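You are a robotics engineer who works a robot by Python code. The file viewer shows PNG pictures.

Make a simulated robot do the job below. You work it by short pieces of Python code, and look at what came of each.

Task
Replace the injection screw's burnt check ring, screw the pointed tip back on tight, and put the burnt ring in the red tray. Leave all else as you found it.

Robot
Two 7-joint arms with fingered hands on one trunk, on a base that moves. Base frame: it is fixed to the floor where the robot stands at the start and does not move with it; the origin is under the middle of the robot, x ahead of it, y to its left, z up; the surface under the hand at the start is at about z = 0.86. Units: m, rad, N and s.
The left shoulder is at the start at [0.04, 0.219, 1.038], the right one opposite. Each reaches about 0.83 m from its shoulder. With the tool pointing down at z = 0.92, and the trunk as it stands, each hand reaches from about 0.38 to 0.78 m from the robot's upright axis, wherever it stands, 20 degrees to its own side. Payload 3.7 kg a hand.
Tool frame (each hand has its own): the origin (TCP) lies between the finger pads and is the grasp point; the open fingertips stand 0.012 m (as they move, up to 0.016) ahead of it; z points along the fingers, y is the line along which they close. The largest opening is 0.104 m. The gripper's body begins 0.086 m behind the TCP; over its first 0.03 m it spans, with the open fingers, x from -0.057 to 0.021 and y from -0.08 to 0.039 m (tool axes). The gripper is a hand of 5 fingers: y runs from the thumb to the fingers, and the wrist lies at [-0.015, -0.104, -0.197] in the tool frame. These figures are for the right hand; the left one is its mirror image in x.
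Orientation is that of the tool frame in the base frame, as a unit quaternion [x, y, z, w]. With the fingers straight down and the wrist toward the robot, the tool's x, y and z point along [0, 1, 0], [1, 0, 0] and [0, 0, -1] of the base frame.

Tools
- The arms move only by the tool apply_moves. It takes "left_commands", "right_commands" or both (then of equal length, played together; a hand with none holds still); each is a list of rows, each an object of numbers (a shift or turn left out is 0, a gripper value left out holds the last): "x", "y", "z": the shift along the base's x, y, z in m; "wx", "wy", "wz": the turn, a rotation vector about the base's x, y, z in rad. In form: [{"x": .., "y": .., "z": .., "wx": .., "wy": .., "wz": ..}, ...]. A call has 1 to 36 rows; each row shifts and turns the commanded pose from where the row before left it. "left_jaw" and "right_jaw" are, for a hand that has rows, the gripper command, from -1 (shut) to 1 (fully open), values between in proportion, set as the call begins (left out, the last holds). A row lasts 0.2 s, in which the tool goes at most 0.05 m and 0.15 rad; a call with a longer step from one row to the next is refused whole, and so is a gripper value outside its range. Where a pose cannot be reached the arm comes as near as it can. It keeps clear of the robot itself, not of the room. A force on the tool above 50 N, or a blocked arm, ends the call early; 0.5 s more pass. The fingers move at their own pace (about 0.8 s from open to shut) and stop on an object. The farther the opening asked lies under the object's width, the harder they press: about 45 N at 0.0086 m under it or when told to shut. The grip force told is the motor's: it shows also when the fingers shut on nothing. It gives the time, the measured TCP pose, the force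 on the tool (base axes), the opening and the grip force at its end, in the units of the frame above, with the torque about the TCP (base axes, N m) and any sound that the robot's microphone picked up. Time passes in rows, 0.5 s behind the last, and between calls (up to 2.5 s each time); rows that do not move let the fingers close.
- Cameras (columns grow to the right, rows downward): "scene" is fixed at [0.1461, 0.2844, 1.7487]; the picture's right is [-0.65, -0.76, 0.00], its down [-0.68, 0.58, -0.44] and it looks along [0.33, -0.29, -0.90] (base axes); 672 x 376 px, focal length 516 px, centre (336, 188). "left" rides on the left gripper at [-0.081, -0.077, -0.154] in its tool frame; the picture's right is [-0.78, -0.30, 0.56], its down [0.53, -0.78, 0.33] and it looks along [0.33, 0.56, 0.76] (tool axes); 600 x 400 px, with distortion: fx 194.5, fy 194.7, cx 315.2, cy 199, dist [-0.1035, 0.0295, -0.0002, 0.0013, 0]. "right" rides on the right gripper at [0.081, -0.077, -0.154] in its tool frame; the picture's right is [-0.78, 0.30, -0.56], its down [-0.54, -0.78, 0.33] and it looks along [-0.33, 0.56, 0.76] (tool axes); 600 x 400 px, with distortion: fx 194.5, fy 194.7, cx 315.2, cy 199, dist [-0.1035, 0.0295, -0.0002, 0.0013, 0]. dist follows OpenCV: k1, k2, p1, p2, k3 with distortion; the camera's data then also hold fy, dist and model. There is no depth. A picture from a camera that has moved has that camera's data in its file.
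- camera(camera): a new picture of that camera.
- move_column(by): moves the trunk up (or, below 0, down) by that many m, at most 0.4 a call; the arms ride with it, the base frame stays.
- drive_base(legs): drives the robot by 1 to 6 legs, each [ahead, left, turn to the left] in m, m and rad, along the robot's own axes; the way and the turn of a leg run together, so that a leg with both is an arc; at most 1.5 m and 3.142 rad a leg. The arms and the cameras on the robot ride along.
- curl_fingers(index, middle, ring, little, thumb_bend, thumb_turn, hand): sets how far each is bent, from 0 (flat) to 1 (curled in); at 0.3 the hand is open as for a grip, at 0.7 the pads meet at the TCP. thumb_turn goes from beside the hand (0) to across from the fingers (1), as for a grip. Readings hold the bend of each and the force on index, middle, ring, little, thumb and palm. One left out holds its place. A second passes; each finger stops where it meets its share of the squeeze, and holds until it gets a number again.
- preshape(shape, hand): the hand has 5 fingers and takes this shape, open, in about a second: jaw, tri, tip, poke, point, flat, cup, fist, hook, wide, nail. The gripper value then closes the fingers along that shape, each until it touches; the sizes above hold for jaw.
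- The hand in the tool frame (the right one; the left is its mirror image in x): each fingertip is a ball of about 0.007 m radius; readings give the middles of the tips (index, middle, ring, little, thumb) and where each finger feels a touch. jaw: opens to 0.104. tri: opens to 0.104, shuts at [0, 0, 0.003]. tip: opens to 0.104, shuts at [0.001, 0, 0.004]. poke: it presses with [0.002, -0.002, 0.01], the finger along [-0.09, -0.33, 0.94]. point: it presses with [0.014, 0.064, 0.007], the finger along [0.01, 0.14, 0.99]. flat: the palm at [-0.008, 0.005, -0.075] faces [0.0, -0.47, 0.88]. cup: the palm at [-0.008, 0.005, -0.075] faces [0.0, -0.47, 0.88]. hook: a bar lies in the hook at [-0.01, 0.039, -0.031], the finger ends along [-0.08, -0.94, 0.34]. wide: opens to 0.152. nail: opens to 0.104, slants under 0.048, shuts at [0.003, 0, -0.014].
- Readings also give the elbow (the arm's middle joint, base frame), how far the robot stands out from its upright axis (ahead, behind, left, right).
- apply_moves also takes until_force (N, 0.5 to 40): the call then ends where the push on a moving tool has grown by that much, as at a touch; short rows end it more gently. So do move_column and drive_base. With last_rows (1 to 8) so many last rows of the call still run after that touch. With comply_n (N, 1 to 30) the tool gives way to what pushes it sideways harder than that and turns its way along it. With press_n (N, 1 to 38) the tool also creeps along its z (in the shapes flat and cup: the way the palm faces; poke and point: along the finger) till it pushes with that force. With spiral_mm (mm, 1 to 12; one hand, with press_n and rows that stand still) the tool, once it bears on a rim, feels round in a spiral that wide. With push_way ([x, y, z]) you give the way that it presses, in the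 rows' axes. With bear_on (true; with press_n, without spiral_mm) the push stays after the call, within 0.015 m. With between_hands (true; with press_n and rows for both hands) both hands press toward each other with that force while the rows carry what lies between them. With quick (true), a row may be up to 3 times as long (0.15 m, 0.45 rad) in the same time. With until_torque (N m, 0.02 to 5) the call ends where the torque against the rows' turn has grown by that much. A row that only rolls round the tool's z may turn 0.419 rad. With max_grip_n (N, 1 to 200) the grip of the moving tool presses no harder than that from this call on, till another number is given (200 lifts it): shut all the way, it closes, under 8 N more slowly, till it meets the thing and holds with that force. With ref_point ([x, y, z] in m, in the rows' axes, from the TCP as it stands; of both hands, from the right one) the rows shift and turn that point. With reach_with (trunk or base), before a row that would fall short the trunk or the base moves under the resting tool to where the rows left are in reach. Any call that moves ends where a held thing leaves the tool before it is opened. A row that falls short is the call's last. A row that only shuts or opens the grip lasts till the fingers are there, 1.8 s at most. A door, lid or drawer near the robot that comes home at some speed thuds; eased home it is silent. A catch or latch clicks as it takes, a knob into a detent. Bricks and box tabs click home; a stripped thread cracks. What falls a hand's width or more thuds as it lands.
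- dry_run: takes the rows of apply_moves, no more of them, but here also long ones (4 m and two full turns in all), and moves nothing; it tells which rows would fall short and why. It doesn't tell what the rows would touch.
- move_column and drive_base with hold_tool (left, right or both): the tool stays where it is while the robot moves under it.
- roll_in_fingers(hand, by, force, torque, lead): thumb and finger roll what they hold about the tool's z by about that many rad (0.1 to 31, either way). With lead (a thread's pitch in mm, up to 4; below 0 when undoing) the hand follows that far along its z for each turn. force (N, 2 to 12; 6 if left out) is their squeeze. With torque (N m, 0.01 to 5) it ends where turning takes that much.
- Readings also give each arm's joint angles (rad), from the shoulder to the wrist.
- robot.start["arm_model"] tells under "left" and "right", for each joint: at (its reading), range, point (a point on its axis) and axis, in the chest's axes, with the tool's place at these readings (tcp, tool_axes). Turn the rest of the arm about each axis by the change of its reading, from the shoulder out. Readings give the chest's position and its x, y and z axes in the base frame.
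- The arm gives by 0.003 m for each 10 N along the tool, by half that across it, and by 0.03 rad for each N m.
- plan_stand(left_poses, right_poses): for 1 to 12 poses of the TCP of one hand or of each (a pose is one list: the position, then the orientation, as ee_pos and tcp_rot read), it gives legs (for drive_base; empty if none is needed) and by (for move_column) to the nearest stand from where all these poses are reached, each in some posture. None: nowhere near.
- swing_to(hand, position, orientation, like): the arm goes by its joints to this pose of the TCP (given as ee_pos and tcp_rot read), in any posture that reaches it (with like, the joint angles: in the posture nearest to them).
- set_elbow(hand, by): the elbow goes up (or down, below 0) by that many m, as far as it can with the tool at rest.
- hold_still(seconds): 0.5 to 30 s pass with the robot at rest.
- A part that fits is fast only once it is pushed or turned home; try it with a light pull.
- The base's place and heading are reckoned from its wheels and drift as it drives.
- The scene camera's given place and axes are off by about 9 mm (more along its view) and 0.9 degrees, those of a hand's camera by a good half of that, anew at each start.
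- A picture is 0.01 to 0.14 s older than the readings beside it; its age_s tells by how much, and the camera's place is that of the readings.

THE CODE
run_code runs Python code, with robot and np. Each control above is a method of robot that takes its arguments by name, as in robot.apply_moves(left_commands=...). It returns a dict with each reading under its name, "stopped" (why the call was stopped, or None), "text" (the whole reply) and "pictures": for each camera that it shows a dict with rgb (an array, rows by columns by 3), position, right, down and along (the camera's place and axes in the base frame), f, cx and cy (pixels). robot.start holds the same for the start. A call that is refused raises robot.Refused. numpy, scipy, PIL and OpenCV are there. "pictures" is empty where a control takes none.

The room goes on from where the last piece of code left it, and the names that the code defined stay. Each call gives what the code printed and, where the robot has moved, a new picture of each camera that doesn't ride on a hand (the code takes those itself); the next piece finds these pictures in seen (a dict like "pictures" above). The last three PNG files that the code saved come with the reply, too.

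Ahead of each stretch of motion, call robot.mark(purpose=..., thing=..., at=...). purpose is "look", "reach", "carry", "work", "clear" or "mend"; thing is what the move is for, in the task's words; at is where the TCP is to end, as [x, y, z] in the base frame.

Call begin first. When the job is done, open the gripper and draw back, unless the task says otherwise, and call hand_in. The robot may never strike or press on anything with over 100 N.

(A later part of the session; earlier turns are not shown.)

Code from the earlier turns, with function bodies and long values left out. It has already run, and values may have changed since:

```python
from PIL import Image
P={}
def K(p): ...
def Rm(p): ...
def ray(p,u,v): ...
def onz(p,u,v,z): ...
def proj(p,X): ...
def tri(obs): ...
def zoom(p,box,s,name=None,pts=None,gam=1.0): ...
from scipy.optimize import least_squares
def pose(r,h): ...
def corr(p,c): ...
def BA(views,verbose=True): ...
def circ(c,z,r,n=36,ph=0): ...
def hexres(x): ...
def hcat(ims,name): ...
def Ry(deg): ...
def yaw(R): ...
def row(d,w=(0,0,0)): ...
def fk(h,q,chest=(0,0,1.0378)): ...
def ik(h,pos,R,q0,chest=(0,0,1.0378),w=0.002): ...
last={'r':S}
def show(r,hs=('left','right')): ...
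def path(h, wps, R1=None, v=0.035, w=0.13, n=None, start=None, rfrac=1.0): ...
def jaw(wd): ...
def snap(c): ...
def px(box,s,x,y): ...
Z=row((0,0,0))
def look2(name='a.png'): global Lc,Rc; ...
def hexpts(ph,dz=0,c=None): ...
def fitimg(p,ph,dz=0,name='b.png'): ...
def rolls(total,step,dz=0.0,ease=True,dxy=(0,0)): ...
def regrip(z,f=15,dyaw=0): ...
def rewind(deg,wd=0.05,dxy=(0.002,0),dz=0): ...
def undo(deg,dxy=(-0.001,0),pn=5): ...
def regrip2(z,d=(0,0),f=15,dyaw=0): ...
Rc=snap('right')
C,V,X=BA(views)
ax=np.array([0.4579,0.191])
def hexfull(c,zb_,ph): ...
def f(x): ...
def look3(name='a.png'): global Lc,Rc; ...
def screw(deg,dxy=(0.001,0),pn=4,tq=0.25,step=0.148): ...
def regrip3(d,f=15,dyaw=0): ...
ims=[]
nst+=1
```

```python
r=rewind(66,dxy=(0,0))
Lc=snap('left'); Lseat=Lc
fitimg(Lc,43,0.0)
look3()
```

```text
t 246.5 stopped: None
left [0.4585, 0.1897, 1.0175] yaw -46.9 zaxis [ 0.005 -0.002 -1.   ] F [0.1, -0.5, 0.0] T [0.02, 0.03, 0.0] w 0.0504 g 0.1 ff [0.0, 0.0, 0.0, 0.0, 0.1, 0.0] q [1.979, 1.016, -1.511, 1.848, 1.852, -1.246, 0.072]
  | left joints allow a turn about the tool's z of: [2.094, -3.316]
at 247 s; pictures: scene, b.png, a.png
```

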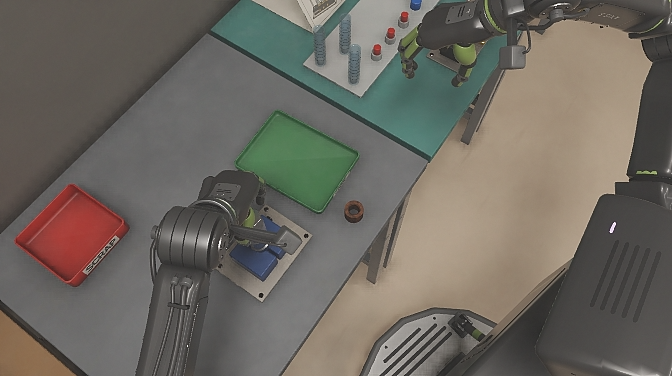

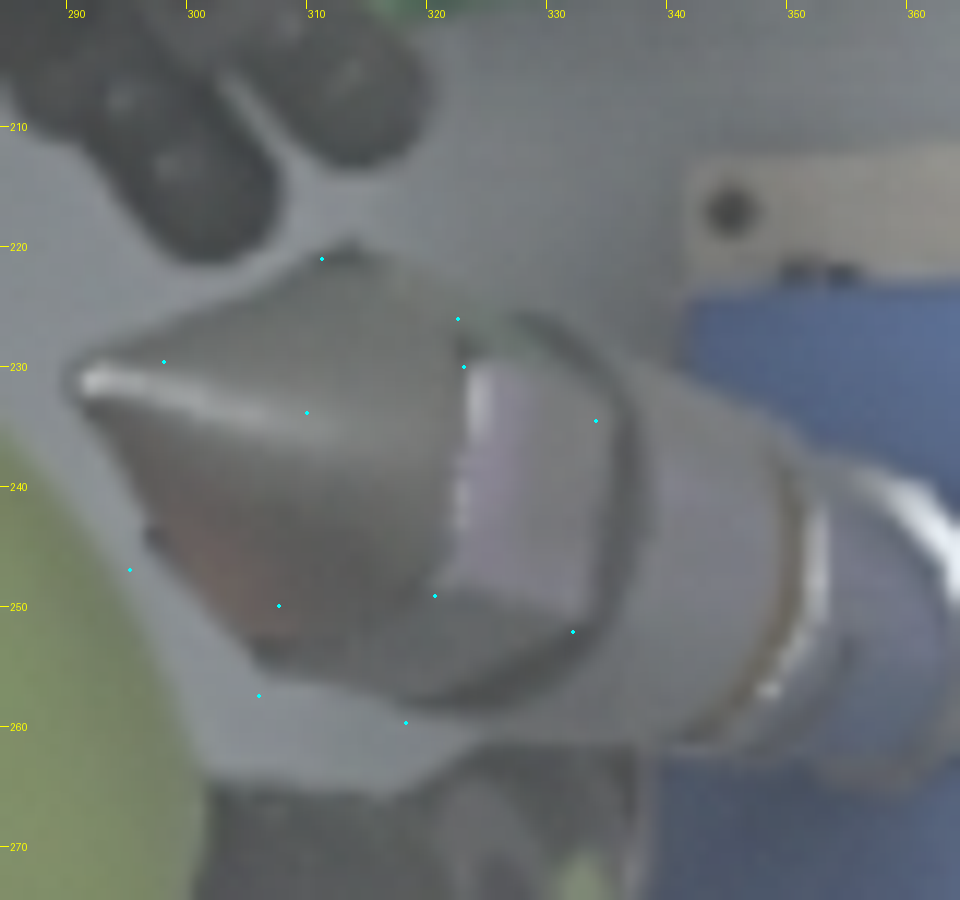

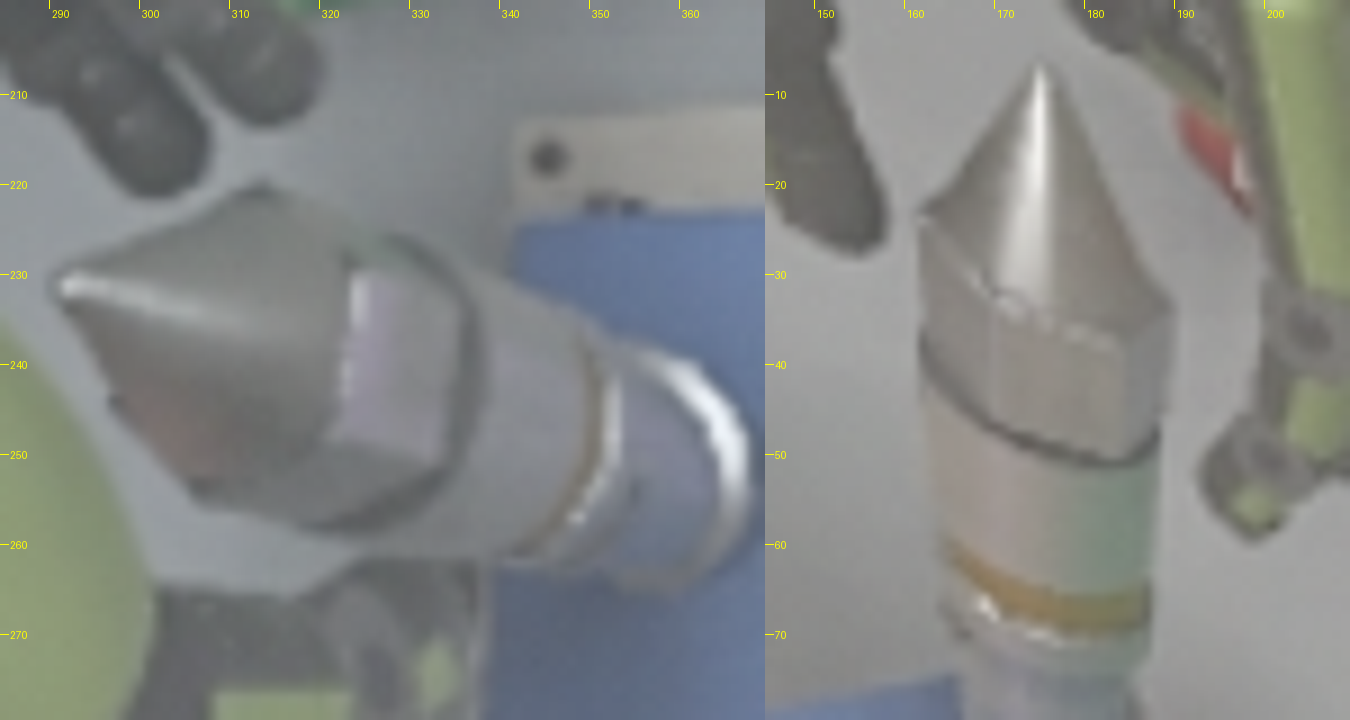

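```python
robot.mark(purpose='work',thing='pointed tip (tighten)',at=[ax[0],ax[1],1.018])
r=robot.apply_moves(left_commands=[row((-0.0003,0.0012,0.0008),(0,0,np.radians(3)))]+[Z]*5,left_jaw=-1,max_grip_n=35); show(r,['left']); print(r['left_fingertips'],r.get('left_touch'))
def hexphase(p,ph0=None):
    # overlay helper on the side view
    return None
Rg=snap('right')
r=robot.apply_moves(left_commands=[row((0,0,0),(0,0,-0.06))]*9,until_torque=0.35); show(r,['left']); print(r['left_fingertips'],r.get('left_touch'),r['left_bend'])
look3()
```

```text
t 248.3 stopped: None
left [0.4579, 0.1908, 1.0181] yaw -43.9 zaxis [ 0.003 -0.003 -1.   ] F [0.3, 2.7, -1.1] T [-0.04, -0.11, 0.03] w 0.0219 g 24.9 ff [11.5, 12.6, 0.0, 0.0, 23.5, 0.1] q [1.99, 1.023, -1.517, 1.864, 1.824, -1.25, 0.134]
  | left joints allow a turn about the tool's z of: [2.269, -3.316]
[[-0.0087, 0.0178, 0.0041], [0.0102, 0.0176, 0.004], [0.0242, -0.0083, -0.0602], [0.0361, -0.0075, -0.066], [0.0003, -0.0204, 0.0035]] [[-0.0082, 0.0135, 0.004], [0.0067, 0.0149, 0.007], None, None, [-0.0008, -0.0152, 0.0024]]
t 251.4 stopped: stopped in row 8 (left hand): the torque grew by the amount asked; the commanded pose is now the measured one
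left [0.4615, 0.1943, 1.019] yaw -67.2 zaxis [ 0.024 -0.005 -1.   ] F [3.4, 1.3, -0.1] T [-0.09, -0.2, 0.37] w 0.0183 g 35.0 ff [19.7, 16.5, 0.0, 0.0, 29.2, 0.0] q [1.925, 0.981, -1.463, 1.693, 2.061, -1.319, -0.393]
  | left joints allow a turn about the tool's z of: [1.745, -3.665]
  | stopped in row 8 (left hand): the torque grew by the amount asked; the commanded pose is now the measured one
[[-0.0116, 0.0198, 0.004], [0.0111, 0.0125, 0.0019], [0.025, -0.0054, -0.0657], [0.0374, -0.0059, -0.07], [-0.0026, -0.0178, 0.0017]] [[-0.0112, 0.0157, 0.0041], [0.007, 0.0088, 0.0062], None, None, [-0.0045, -0.0141, 0.0007]] [0.6, 0.68, 1.0, 1.0, 0.61, 1.0]
at 251 s; pictures: scene, a.png
```

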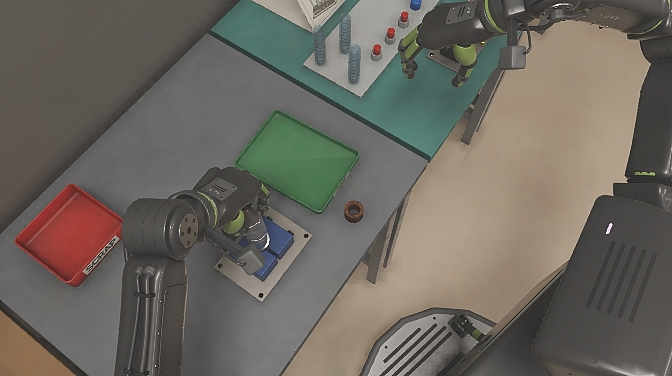

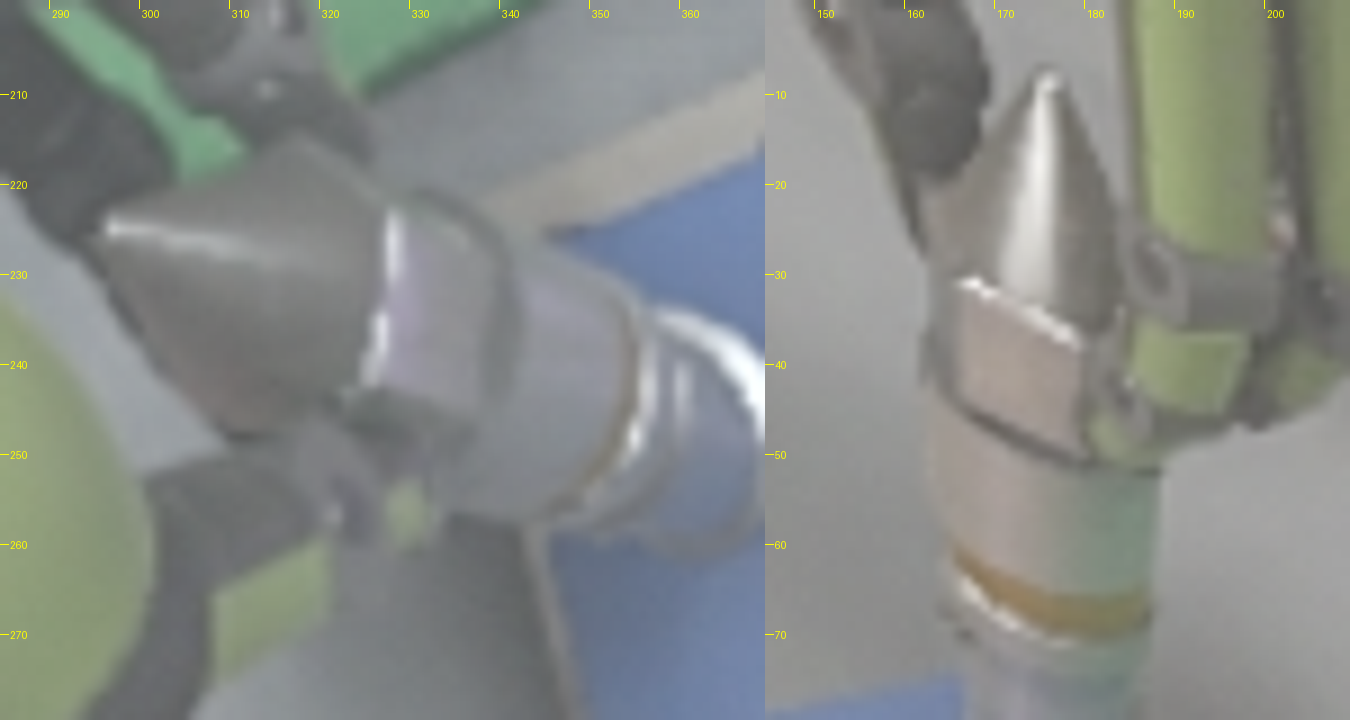

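```python
Rt1=Rc; Lt1=Lc
r=robot.apply_moves(left_commands=[row((0,0,0),(0,0,-0.04))]*7+[Z,Z],until_torque=0.18); show(r,['left']); print(r['left_fingertips'],r.get('left_touch'),r['left_bend'])
look3()
```

```text
t 252.6 stopped: stopped in row 3 (left hand): the torque grew by the amount asked; the commanded pose is now the measured one
left [0.4638, 0.1958, 1.0185] yaw -70.7 zaxis [ 0.034 -0.006 -0.999] F [0.2, 1.0, 1.0] T [-0.1, -0.09, 0.45] w 0.0184 g 35.0 ff [22.1, 11.4, 0.1, 0.1, 31.4, 0.0] q [1.906, 0.969, -1.445, 1.663, 2.082, -1.342, -0.469]
  | left joints allow a turn about the tool's z of: [1.745, -3.665]
  | stopped in row 3 (left hand): the torque grew by the amount asked; the commanded pose is now the measured one
[[-0.0089, 0.021, 0.0041], [0.0096, 0.0116, 0.0027], [0.025, -0.0054, -0.0657], [0.0374, -0.0059, -0.07], [-0.0021, -0.0165, 0.0015]] [[-0.0094, 0.0175, 0.004], [0.0055, 0.0099, 0.005], None, None, [-0.0023, -0.013, 0.0017]] [0.59, 0.68, 1.0, 1.0, 0.61, 1.0]
at 253 s; pictures: scene, a.png
```

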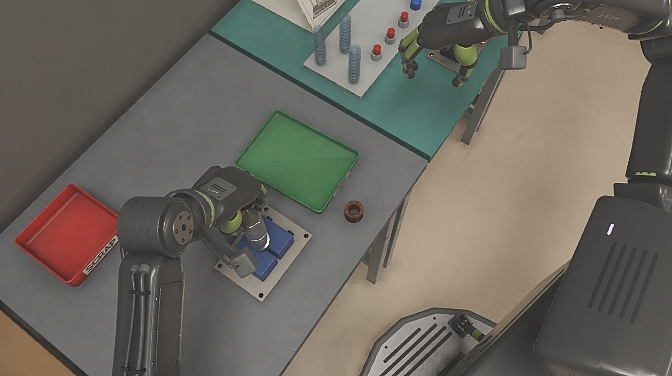

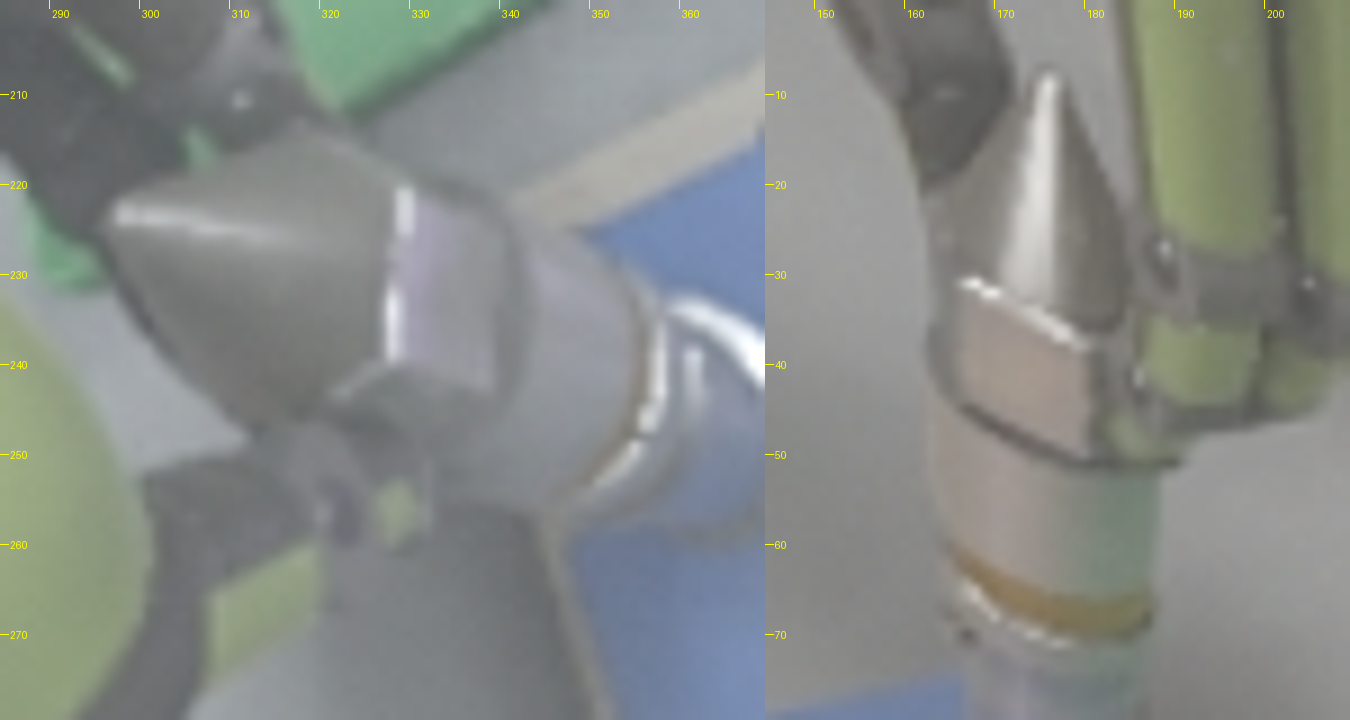

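```python
hcat([zoom(p,(155,20,195,60),11,None,None,0.7) for p in (Rg,Rt1,Rc)],'a.png')
def phasefit(p,cs):
    q=corr(p,C['left'])
    def f(x):
        Hh=hexfull(x[:2],1.004,x[2]); r=[]
        for uv,k in cs:
            pp=proj(q,Hh[[slice(6,12),slice(0,6),slice(12,13)][k]])-uv; r+=list(pp[np.argmin((pp**2).sum(1))])
        return r
    s=min([least_squares(f,[ax[0],ax[1],p0],x_scale=[1e-3,1e-3,3]) for p0 in (15,30,45)],key=lambda s:s.cost); return s.x,np.round(s.fun,1)
hcat([zoom(p,(290,208,350,255),12,None,None,0.6) for p in (Lt1,Lc)],'b.png')
```

```text
at 253 s; pictures: a.png, b.png
```

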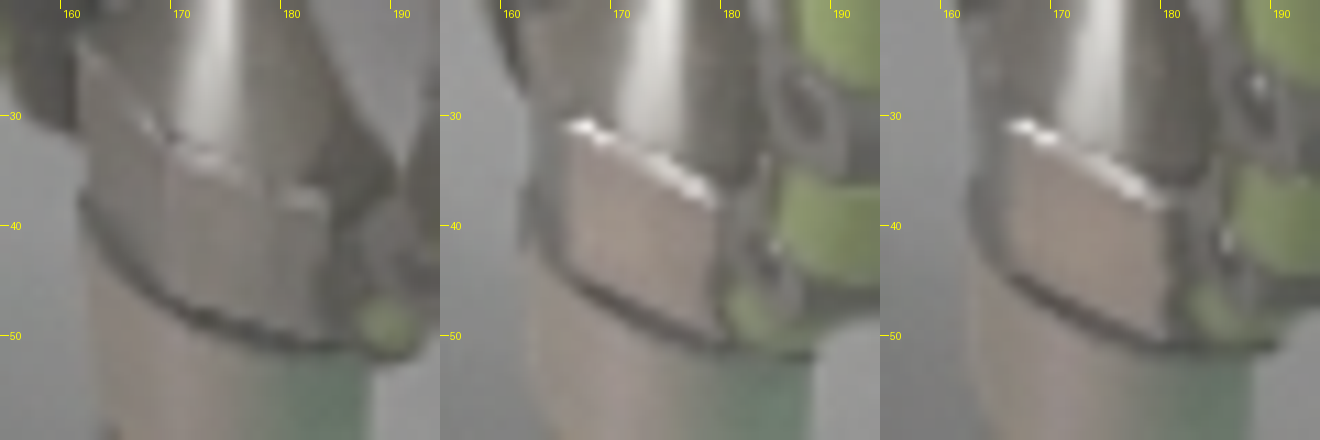

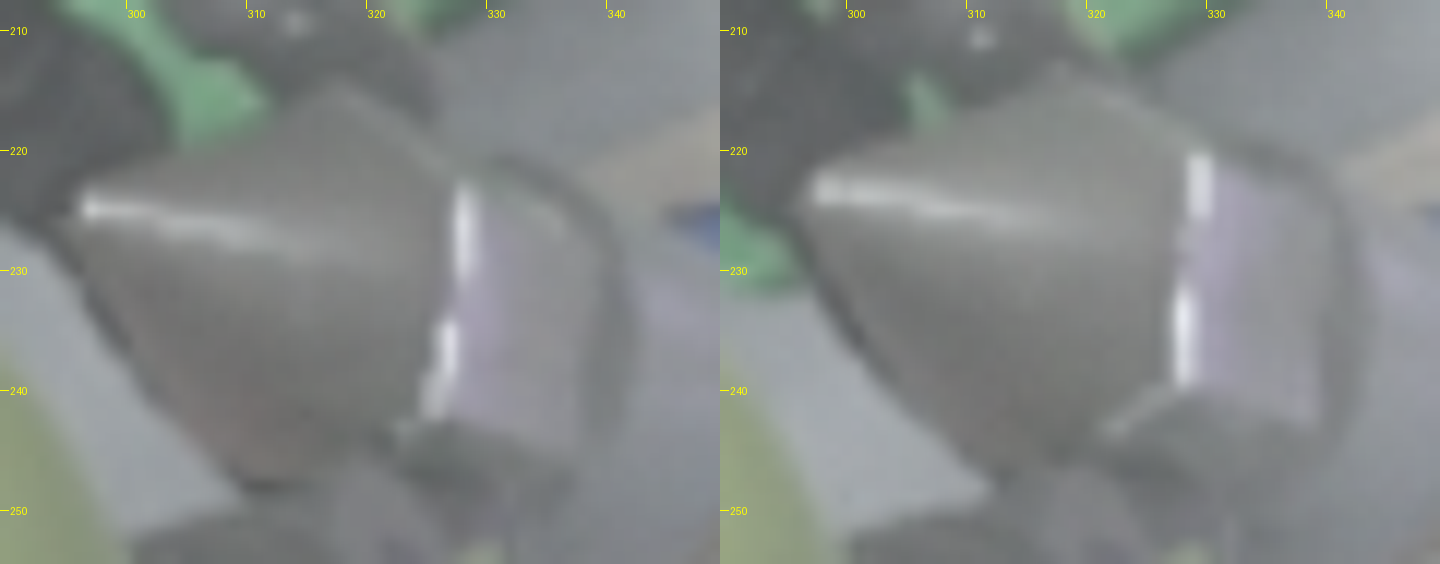

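```python
Q0=corr(P['scene'],C['scene']+V[0])
br=onz(Q0,353.4,208.7,0.884); print(br)
br=np.array([0.4057,0.0213])
t,R=pose(last['r'],'left')
rows=[Z,Z]+path('left',[[0.4595,0.192,1.055],[0.455,0.175,1.09],[0.43,0.09,1.06],[0.409,0.03,0.97],[br[0],br[1],0.915]],Ry(-35),v=0.035)
d=robot.dry_run(left_commands=rows+[row((0,0,-0.039))]); print(len(rows),d['text']); 
p=t.copy()
for a in rows[:12]: p=p+[a['x'],a['y'],a['z']]; print(p)
```

```text
[0.4085 0.0209 0.884 ]
16 every row is in reach
left fingertips at the last pose, as now bent (base frame): [[0.417, -0.001, 0.872], [0.421, 0.02, 0.874], [0.416, 0.042, 0.942], [0.422, 0.052, 0.946], [0.39, 0.027, 0.874]]
[0.4638 0.1958 1.0185]
[0.4638 0.1958 1.0185]
[0.4623 0.1952 1.0313]
[0.4603 0.1931 1.0487]
[0.4578 0.1872 1.0725]
[0.4547 0.1737 1.09  ]
[0.4481 0.1506 1.0856]
[0.439  0.1194 1.0748]
[0.4304 0.0913 1.0608]
[0.4233 0.0701 1.0424]
[0.4167 0.0513 1.0174]
[0.4117 0.0372 0.9909]
at 253 s; pictures: scene
```

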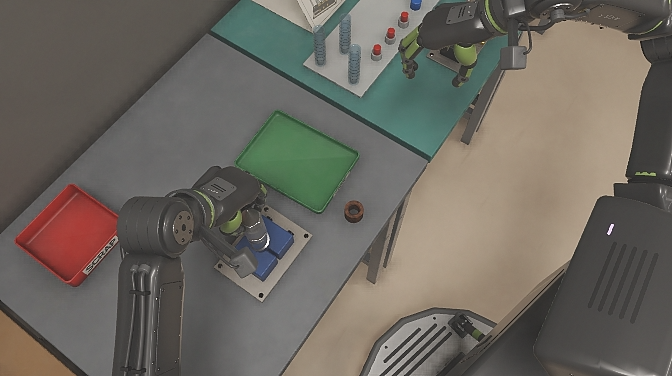

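```python
robot.mark(purpose='reach',thing='burnt check ring',at=[br[0],br[1],0.877])
r=robot.apply_moves(left_commands=rows,left_jaw=jaw(0.058)); show(r,['left'])
L14=snap('left'); R14=snap('right')
ql=corr(L14,C['left'])
zoom(L14,(280,190,370,285),9,'a.png',proj(ql,np.r_[circ(br,0.884,.017,30),circ(br,0.859,.017,30)]),0.6)
Image.fromarray(L14['rgb']).resize((1200,800),Image.BICUBIC).save('b.png')
```

```text
t 257.0 stopped: None
left [0.4057, 0.0189, 0.9148] yaw -35.3 zaxis [-0.004 -0.    -1.   ] F [0.1, -0.8, 0.2] T [0.01, -0.02, -0.02] w 0.0582 g 0.0 ff [0.0, 0.1, 0.0, 0.1, 0.1, 0.0] q [2.0, 0.593, -1.752, 2.157, 1.34, -1.066, 1.075]
  | left joints allow a turn about the tool's z of: [3.665, -2.793]
at 257 s; pictures: scene, a.png, b.png
```

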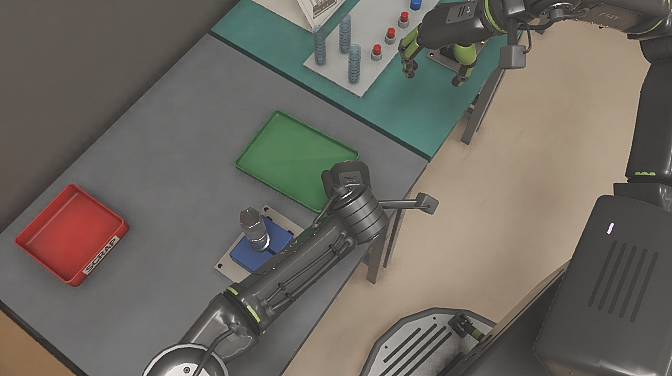

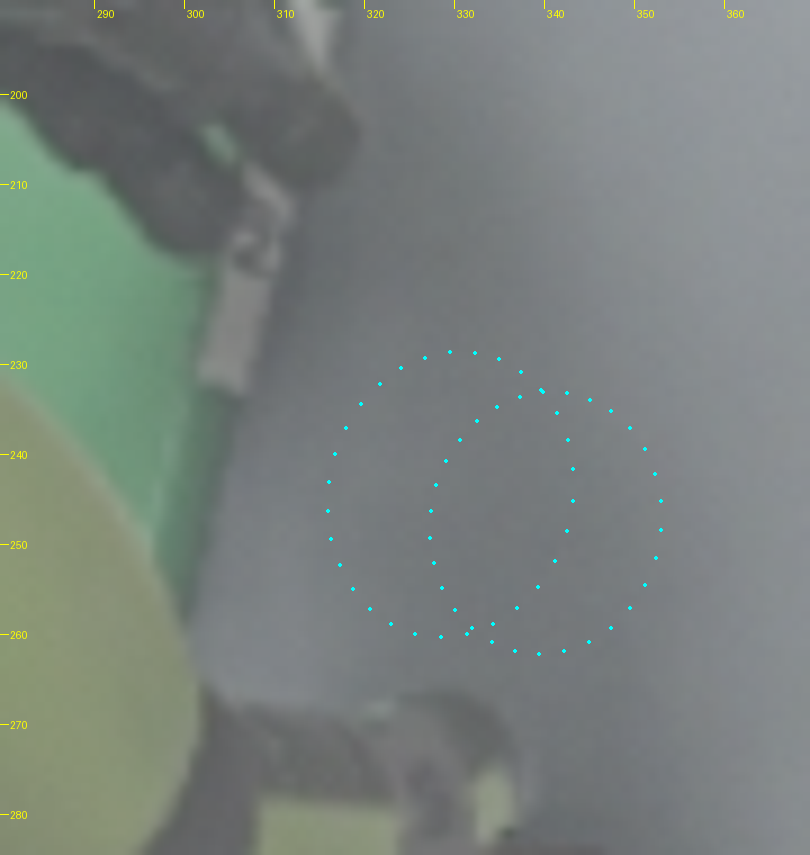

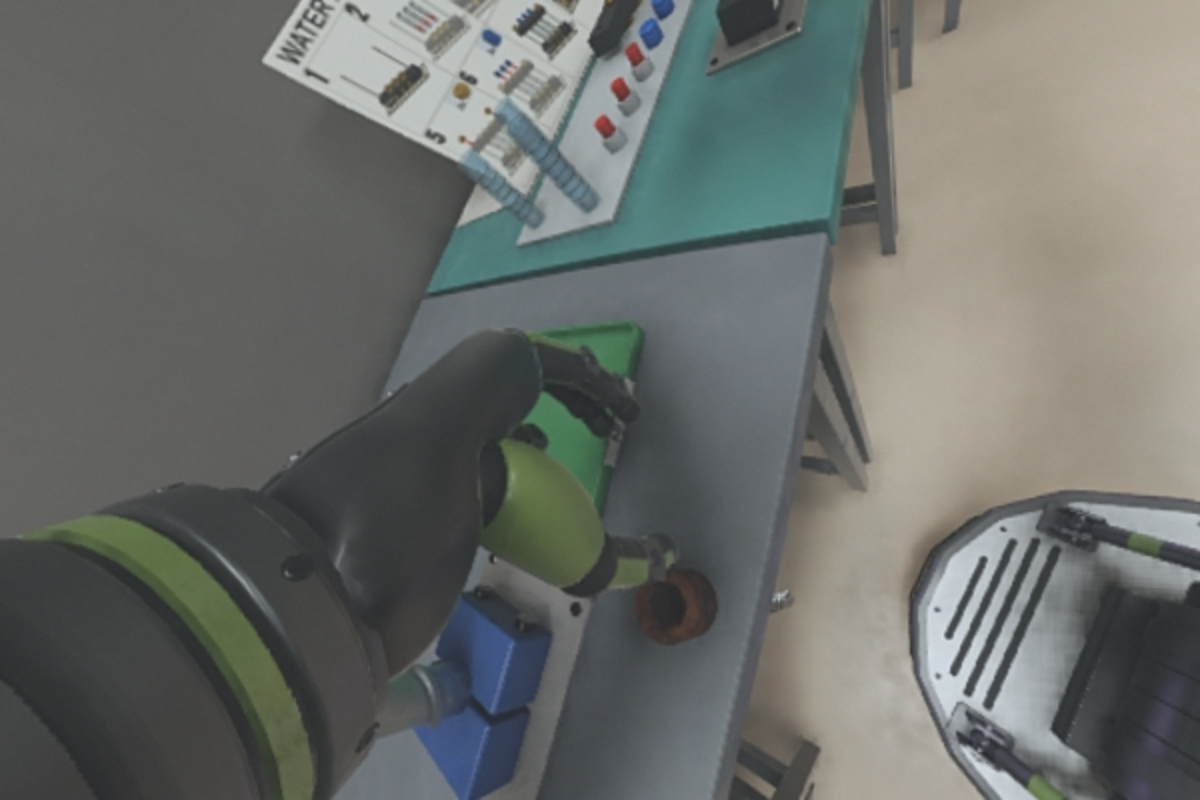

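```python
print(r['text'])
L15=snap('left'); R15=snap('right'); S15=snap('scene')
print({k:v for k,v in L14.items() if k in('position','along','age_s')},{k:v for k,v in L15.items() if k in('position','along','age_s')})
ql=corr(L15,C['left'])
zoom(L15,(220,150,420,350),5,'a.png',proj(ql,np.r_[circ(br,0.884,.017,30),[X[k] for k in ['A','B','C','D','gNL']]]),0.6)
Image.fromarray(R15['rgb']).resize((1200,800),Image.BICUBIC).save('b.png')
zoom(S15,(225,140,445,300),5,'c.png',None,0.7)
```

```text
clock: 257.0
left_ee_pos: [0.4057, 0.0189, 0.9148]
left_tcp_rot: [0.888, 0.459, -0.002, -0.001]
left_wrist_force: [0.1, -0.8, 0.2]
left_torque: [0.01, -0.02, -0.02]
left_grip_width: 0.0582
left_grasp_force: 0.0
left_shape: tri
left_bend: [0.48, 0.47, 0.95, 0.96, 0.48, 1.0]
left_finger forces: [0.0, 0.1, 0.0, 0.1, 0.1, 0.0]
left_fingertips: [[-0.0087, 0.0362, 0.0044], [0.0084, 0.0365, 0.0039], [0.0244, -0.0067, -0.0547], [0.0379, -0.0086, -0.062], [-0.0002, -0.0367, 0.0031]]
left_joint angles: [2.0, 0.593, -1.752, 2.157, 1.34, -1.066, 1.075]
left_elbow: [0.2919, 0.3833, 1.1486]
right_ee_pos: [0.4297, -0.1595, 1.0992]
right_tcp_rot: [0.498, 0.867, 0.002, 0.0]
right_wrist_force: [0.0, 0.5, 0.2]
right_torque: [-0.04, 0.0, 0.0]
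right_grip_width: 0.0556
right_grasp_force: 0.0
right_shape: tri
right_bend: [0.48, 0.49, 0.95, 0.96, 0.49, 1.0]
right_finger forces: [0.0, 0.0, 0.1, 0.1, 0.0, 0.0]
right_fingertips: [[0.0077, 0.0346, 0.0048], [-0.0073, 0.0351, 0.0041], [-0.0254, -0.0071, -0.0562], [-0.0365, -0.0079, -0.0627], [0.0001, -0.0356, 0.0025]]
right_joint angles: [2.152, 0.88, -1.403, 1.836, -1.349, 1.477, -2.611]
right_elbow: [0.2194, -0.4526, 1.1592]
left joints allow a turn about the tool's z of: [3.665, -2.793]
trunk travel left (down, up): [-0.274, 0.198]
robot x, y, heading: [-0.0006, 0.0026, 0.0]
stands out: [0.498, 0.41, 0.446, 0.521]
chest position: [0.0017, -0.0013, 1.035]
chest axes: [[1.0, 0.0, -0.0014], [0.0, 1.0, 0.0005], [0.0014, -0.0005, 1.0]]
{'position': array([ 0.2962, -0.0035,  1.0679]), 'along': array([ 0.6447, -0.0466, -0.763 ]), 'age_s': 0.037} {'position': array([ 0.2962, -0.0035,  1.0679]), 'along': array([ 0.6447, -0.0466, -0.763 ]), 'age_s': 0.037}
at 257 s; pictures: a.png, b.png, c.png
```

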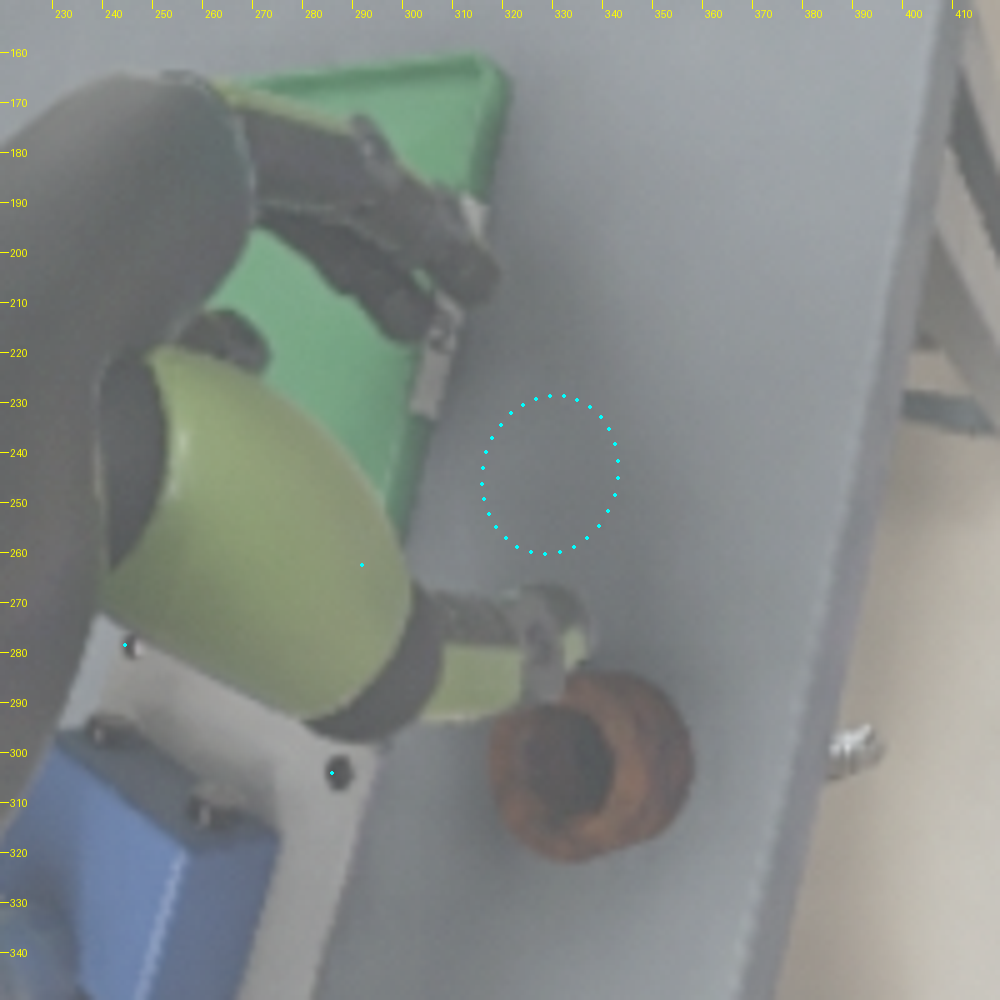

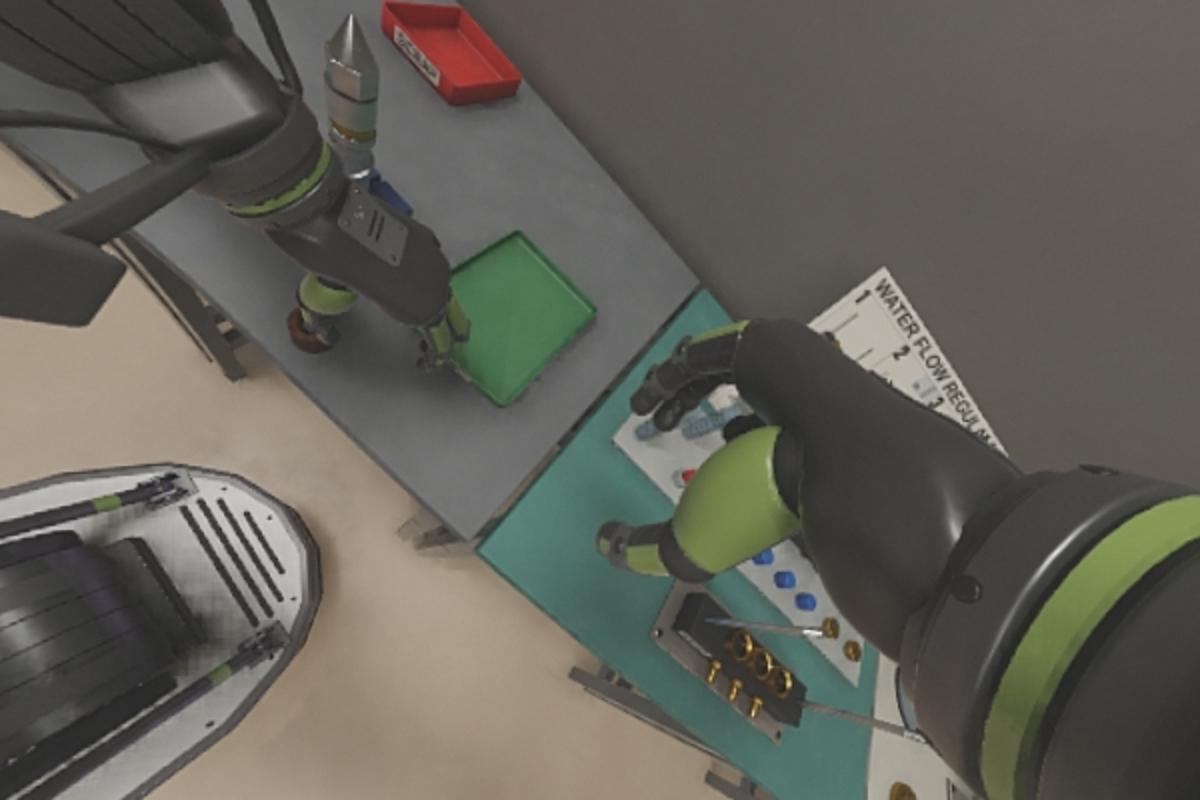

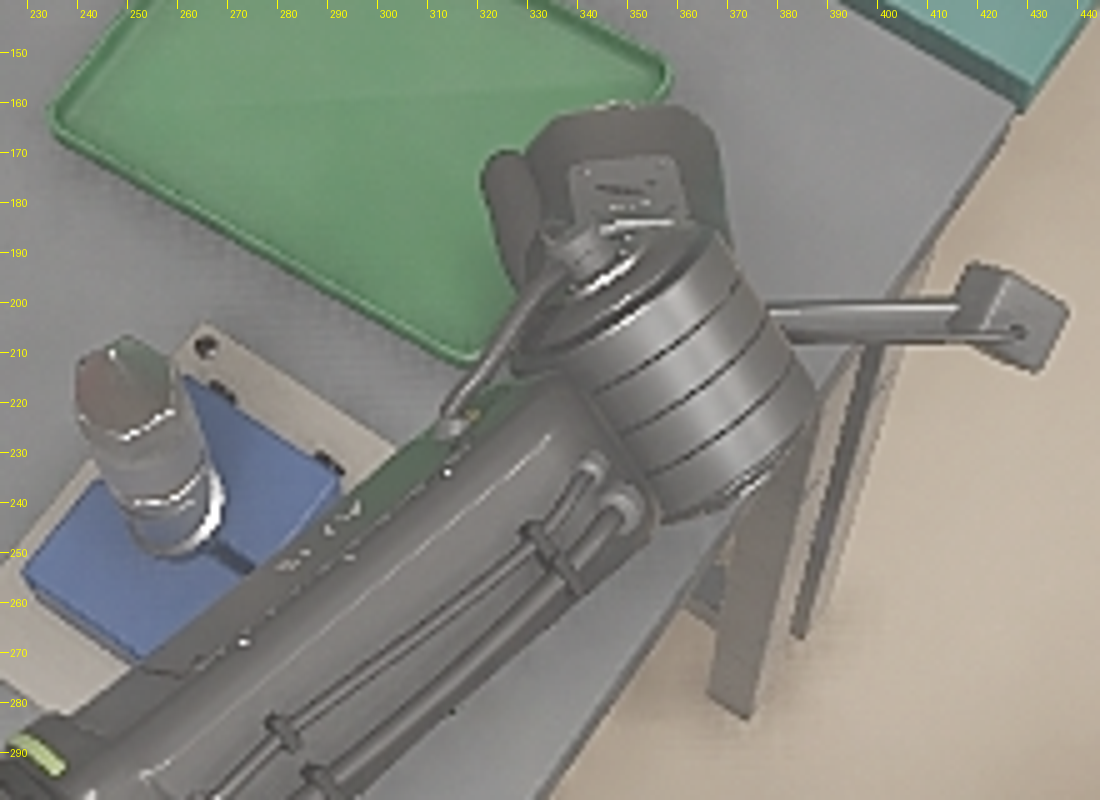

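```python
br2=onz(ql,333.3-1.0,303.3,0.884); print(br2)
qr=corr(R15,C['right'])
pts=np.r_[circ(br2,0.884,.017,30),circ(br2,0.859,.017,30)]
hcat([zoom(L15,(300,265,375,335),10,None,proj(ql,pts),0.5),zoom(R15,(130,135,190,195),11,None,proj(qr,pts),0.5)],'a.png')
for uv in [(400,200),(368,340)]: print(onz(ql,*uv,0.859))
```

```text
[0.3715 0.0687 0.884 ]
[ 0.3665 -0.056   0.859 ]
[0.3323 0.0836 0.859 ]
at 257 s; pictures: a.png
```

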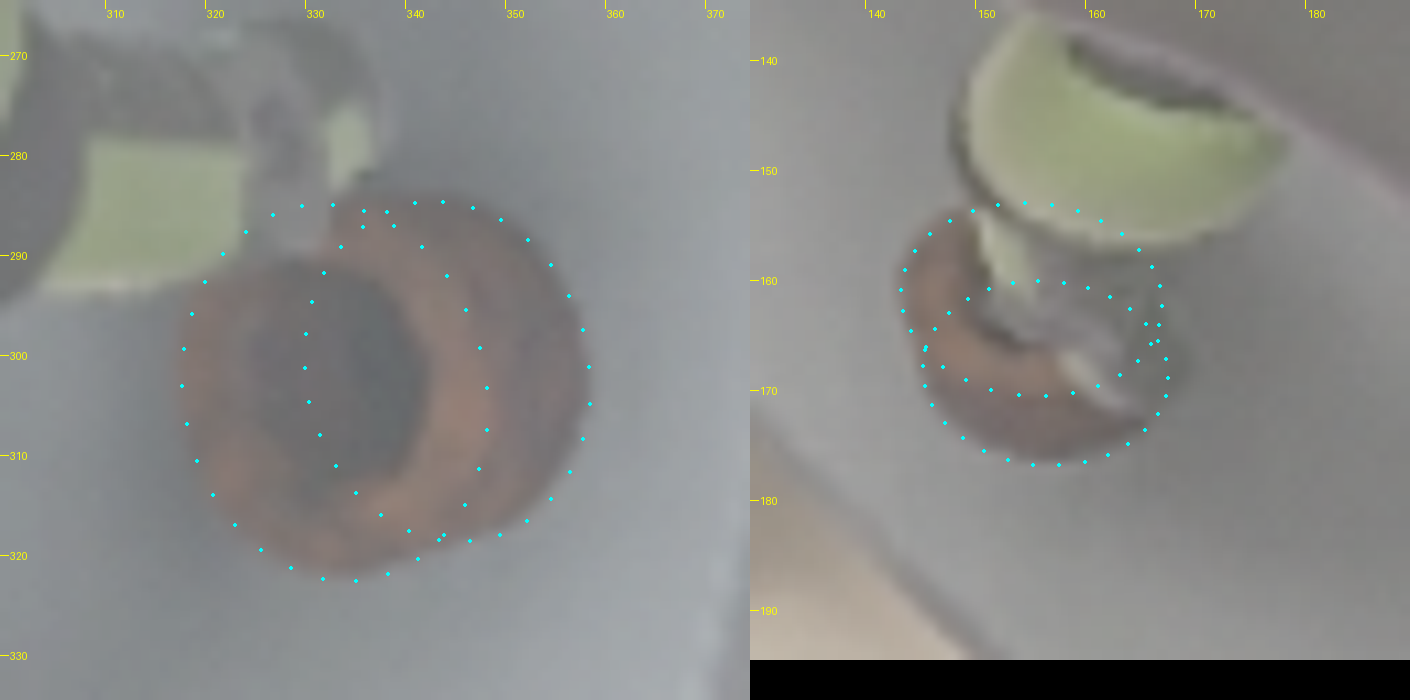

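```python
robot.mark(purpose='mend',thing='burnt check ring (found shifted on the bench)',at=[br2[0],br2[1],0.877])
rows=path('left',[[0.388,0.045,0.92],[br2[0],br2[1],0.908]],Ry(-35),v=0.02)
d=robot.dry_run(left_commands=rows+[row((0,0,-0.031))]); print(d['text']); assert 'every row' in d['text']
r=robot.apply_moves(left_commands=rows); show(r,['left'])
L16=snap('left'); ql=corr(L16,C['left'])
zoom(L16,(280,190,370,285),9,'a.png',proj(ql,pts),0.6)
```

```text
every row is in reach
left fingertips at the last pose, as now bent (base frame): [[0.395, 0.041, 0.873], [0.406, 0.055, 0.873], [0.38, 0.093, 0.932], [0.386, 0.103, 0.939], [0.341, 0.09, 0.874]]
t 258.2 stopped: None
left [0.3692, 0.0689, 0.9085] yaw -35.5 zaxis [-0.     0.004 -1.   ] F [-0.6, 0.7, 0.4] T [0.02, -0.01, -0.01] w 0.0582 g 0.0 ff [0.0, 0.1, 0.0, 0.0, 0.0, 0.0] q [2.025, 0.791, -1.778, 2.349, 1.321, -1.07, 1.068]
  | left joints allow a turn about the tool's z of: [3.84, -2.793]
at 258 s; pictures: scene, a.png
```

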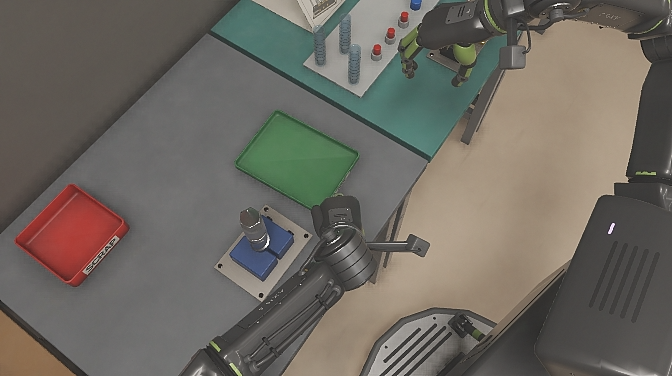

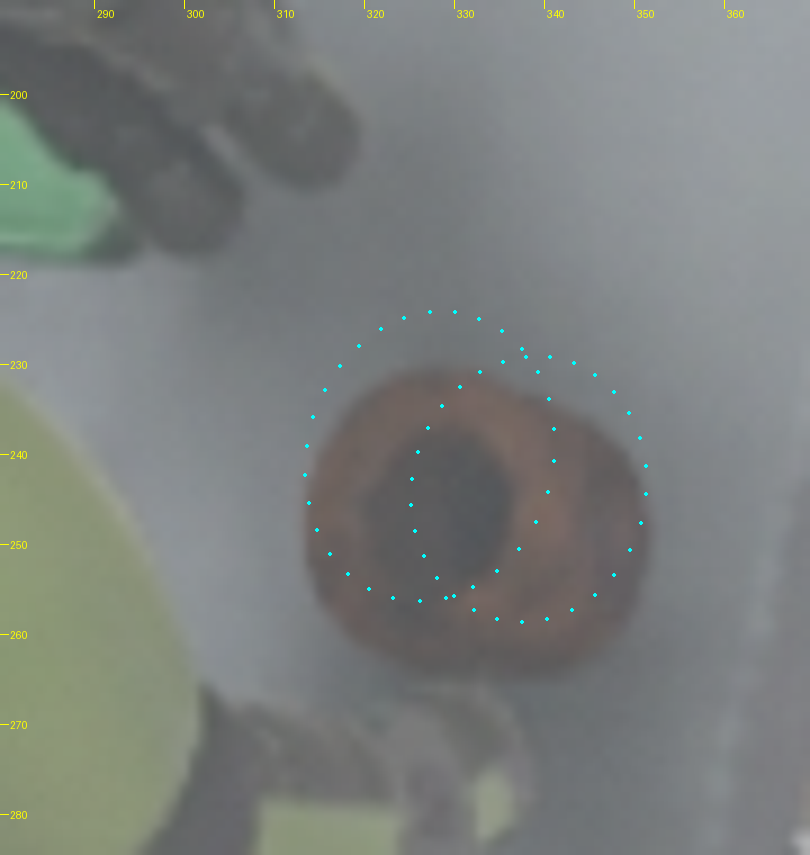

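```python
R16=snap('right')
r=robot.hold_still(seconds=0.5); show(r,['left'])
L17=snap('left'); R17=snap('right'); ql=corr(L17,C['left']); qr=corr(R17,C['right'])
br3=onz(ql,327.8,246.7,0.884); print(br3)
pts=np.r_[circ(br3,0.884,.017,30),circ(br3,0.859,.017,30)]
hcat([zoom(L16,(300,215,365,280),10,None,proj(corr(L16,C['left']),pts),0.5),zoom(L17,(300,215,365,280),10,None,proj(ql,pts),0.5)],'a.png')
hcat([zoom(R16,(110,125,185,195),9,None,proj(qr,pts),0.5),zoom(R17,(110,125,185,195),9,None,proj(qr,pts),0.5)],'b.png')
zoom(L17,(200,150,420,330),5,'c.png',proj(ql,[X[k] for k in ['A','B','C','D','gNL']]),0.6)
```

```text
t 258.7 stopped: None
left [0.3694, 0.0686, 0.9087] yaw -35.5 zaxis [-0.002  0.004 -1.   ] F [0.1, -0.8, 0.9] T [-0.01, -0.03, 0.03] w 0.0582 g 0.0 ff [0.1, 0.0, 0.0, 0.1, 0.0, 0.1] q [2.025, 0.789, -1.777, 2.347, 1.323, -1.07, 1.068]
[0.3669 0.0739 0.884 ]
at 259 s; pictures: scene, a.png, b.png, c.png
```

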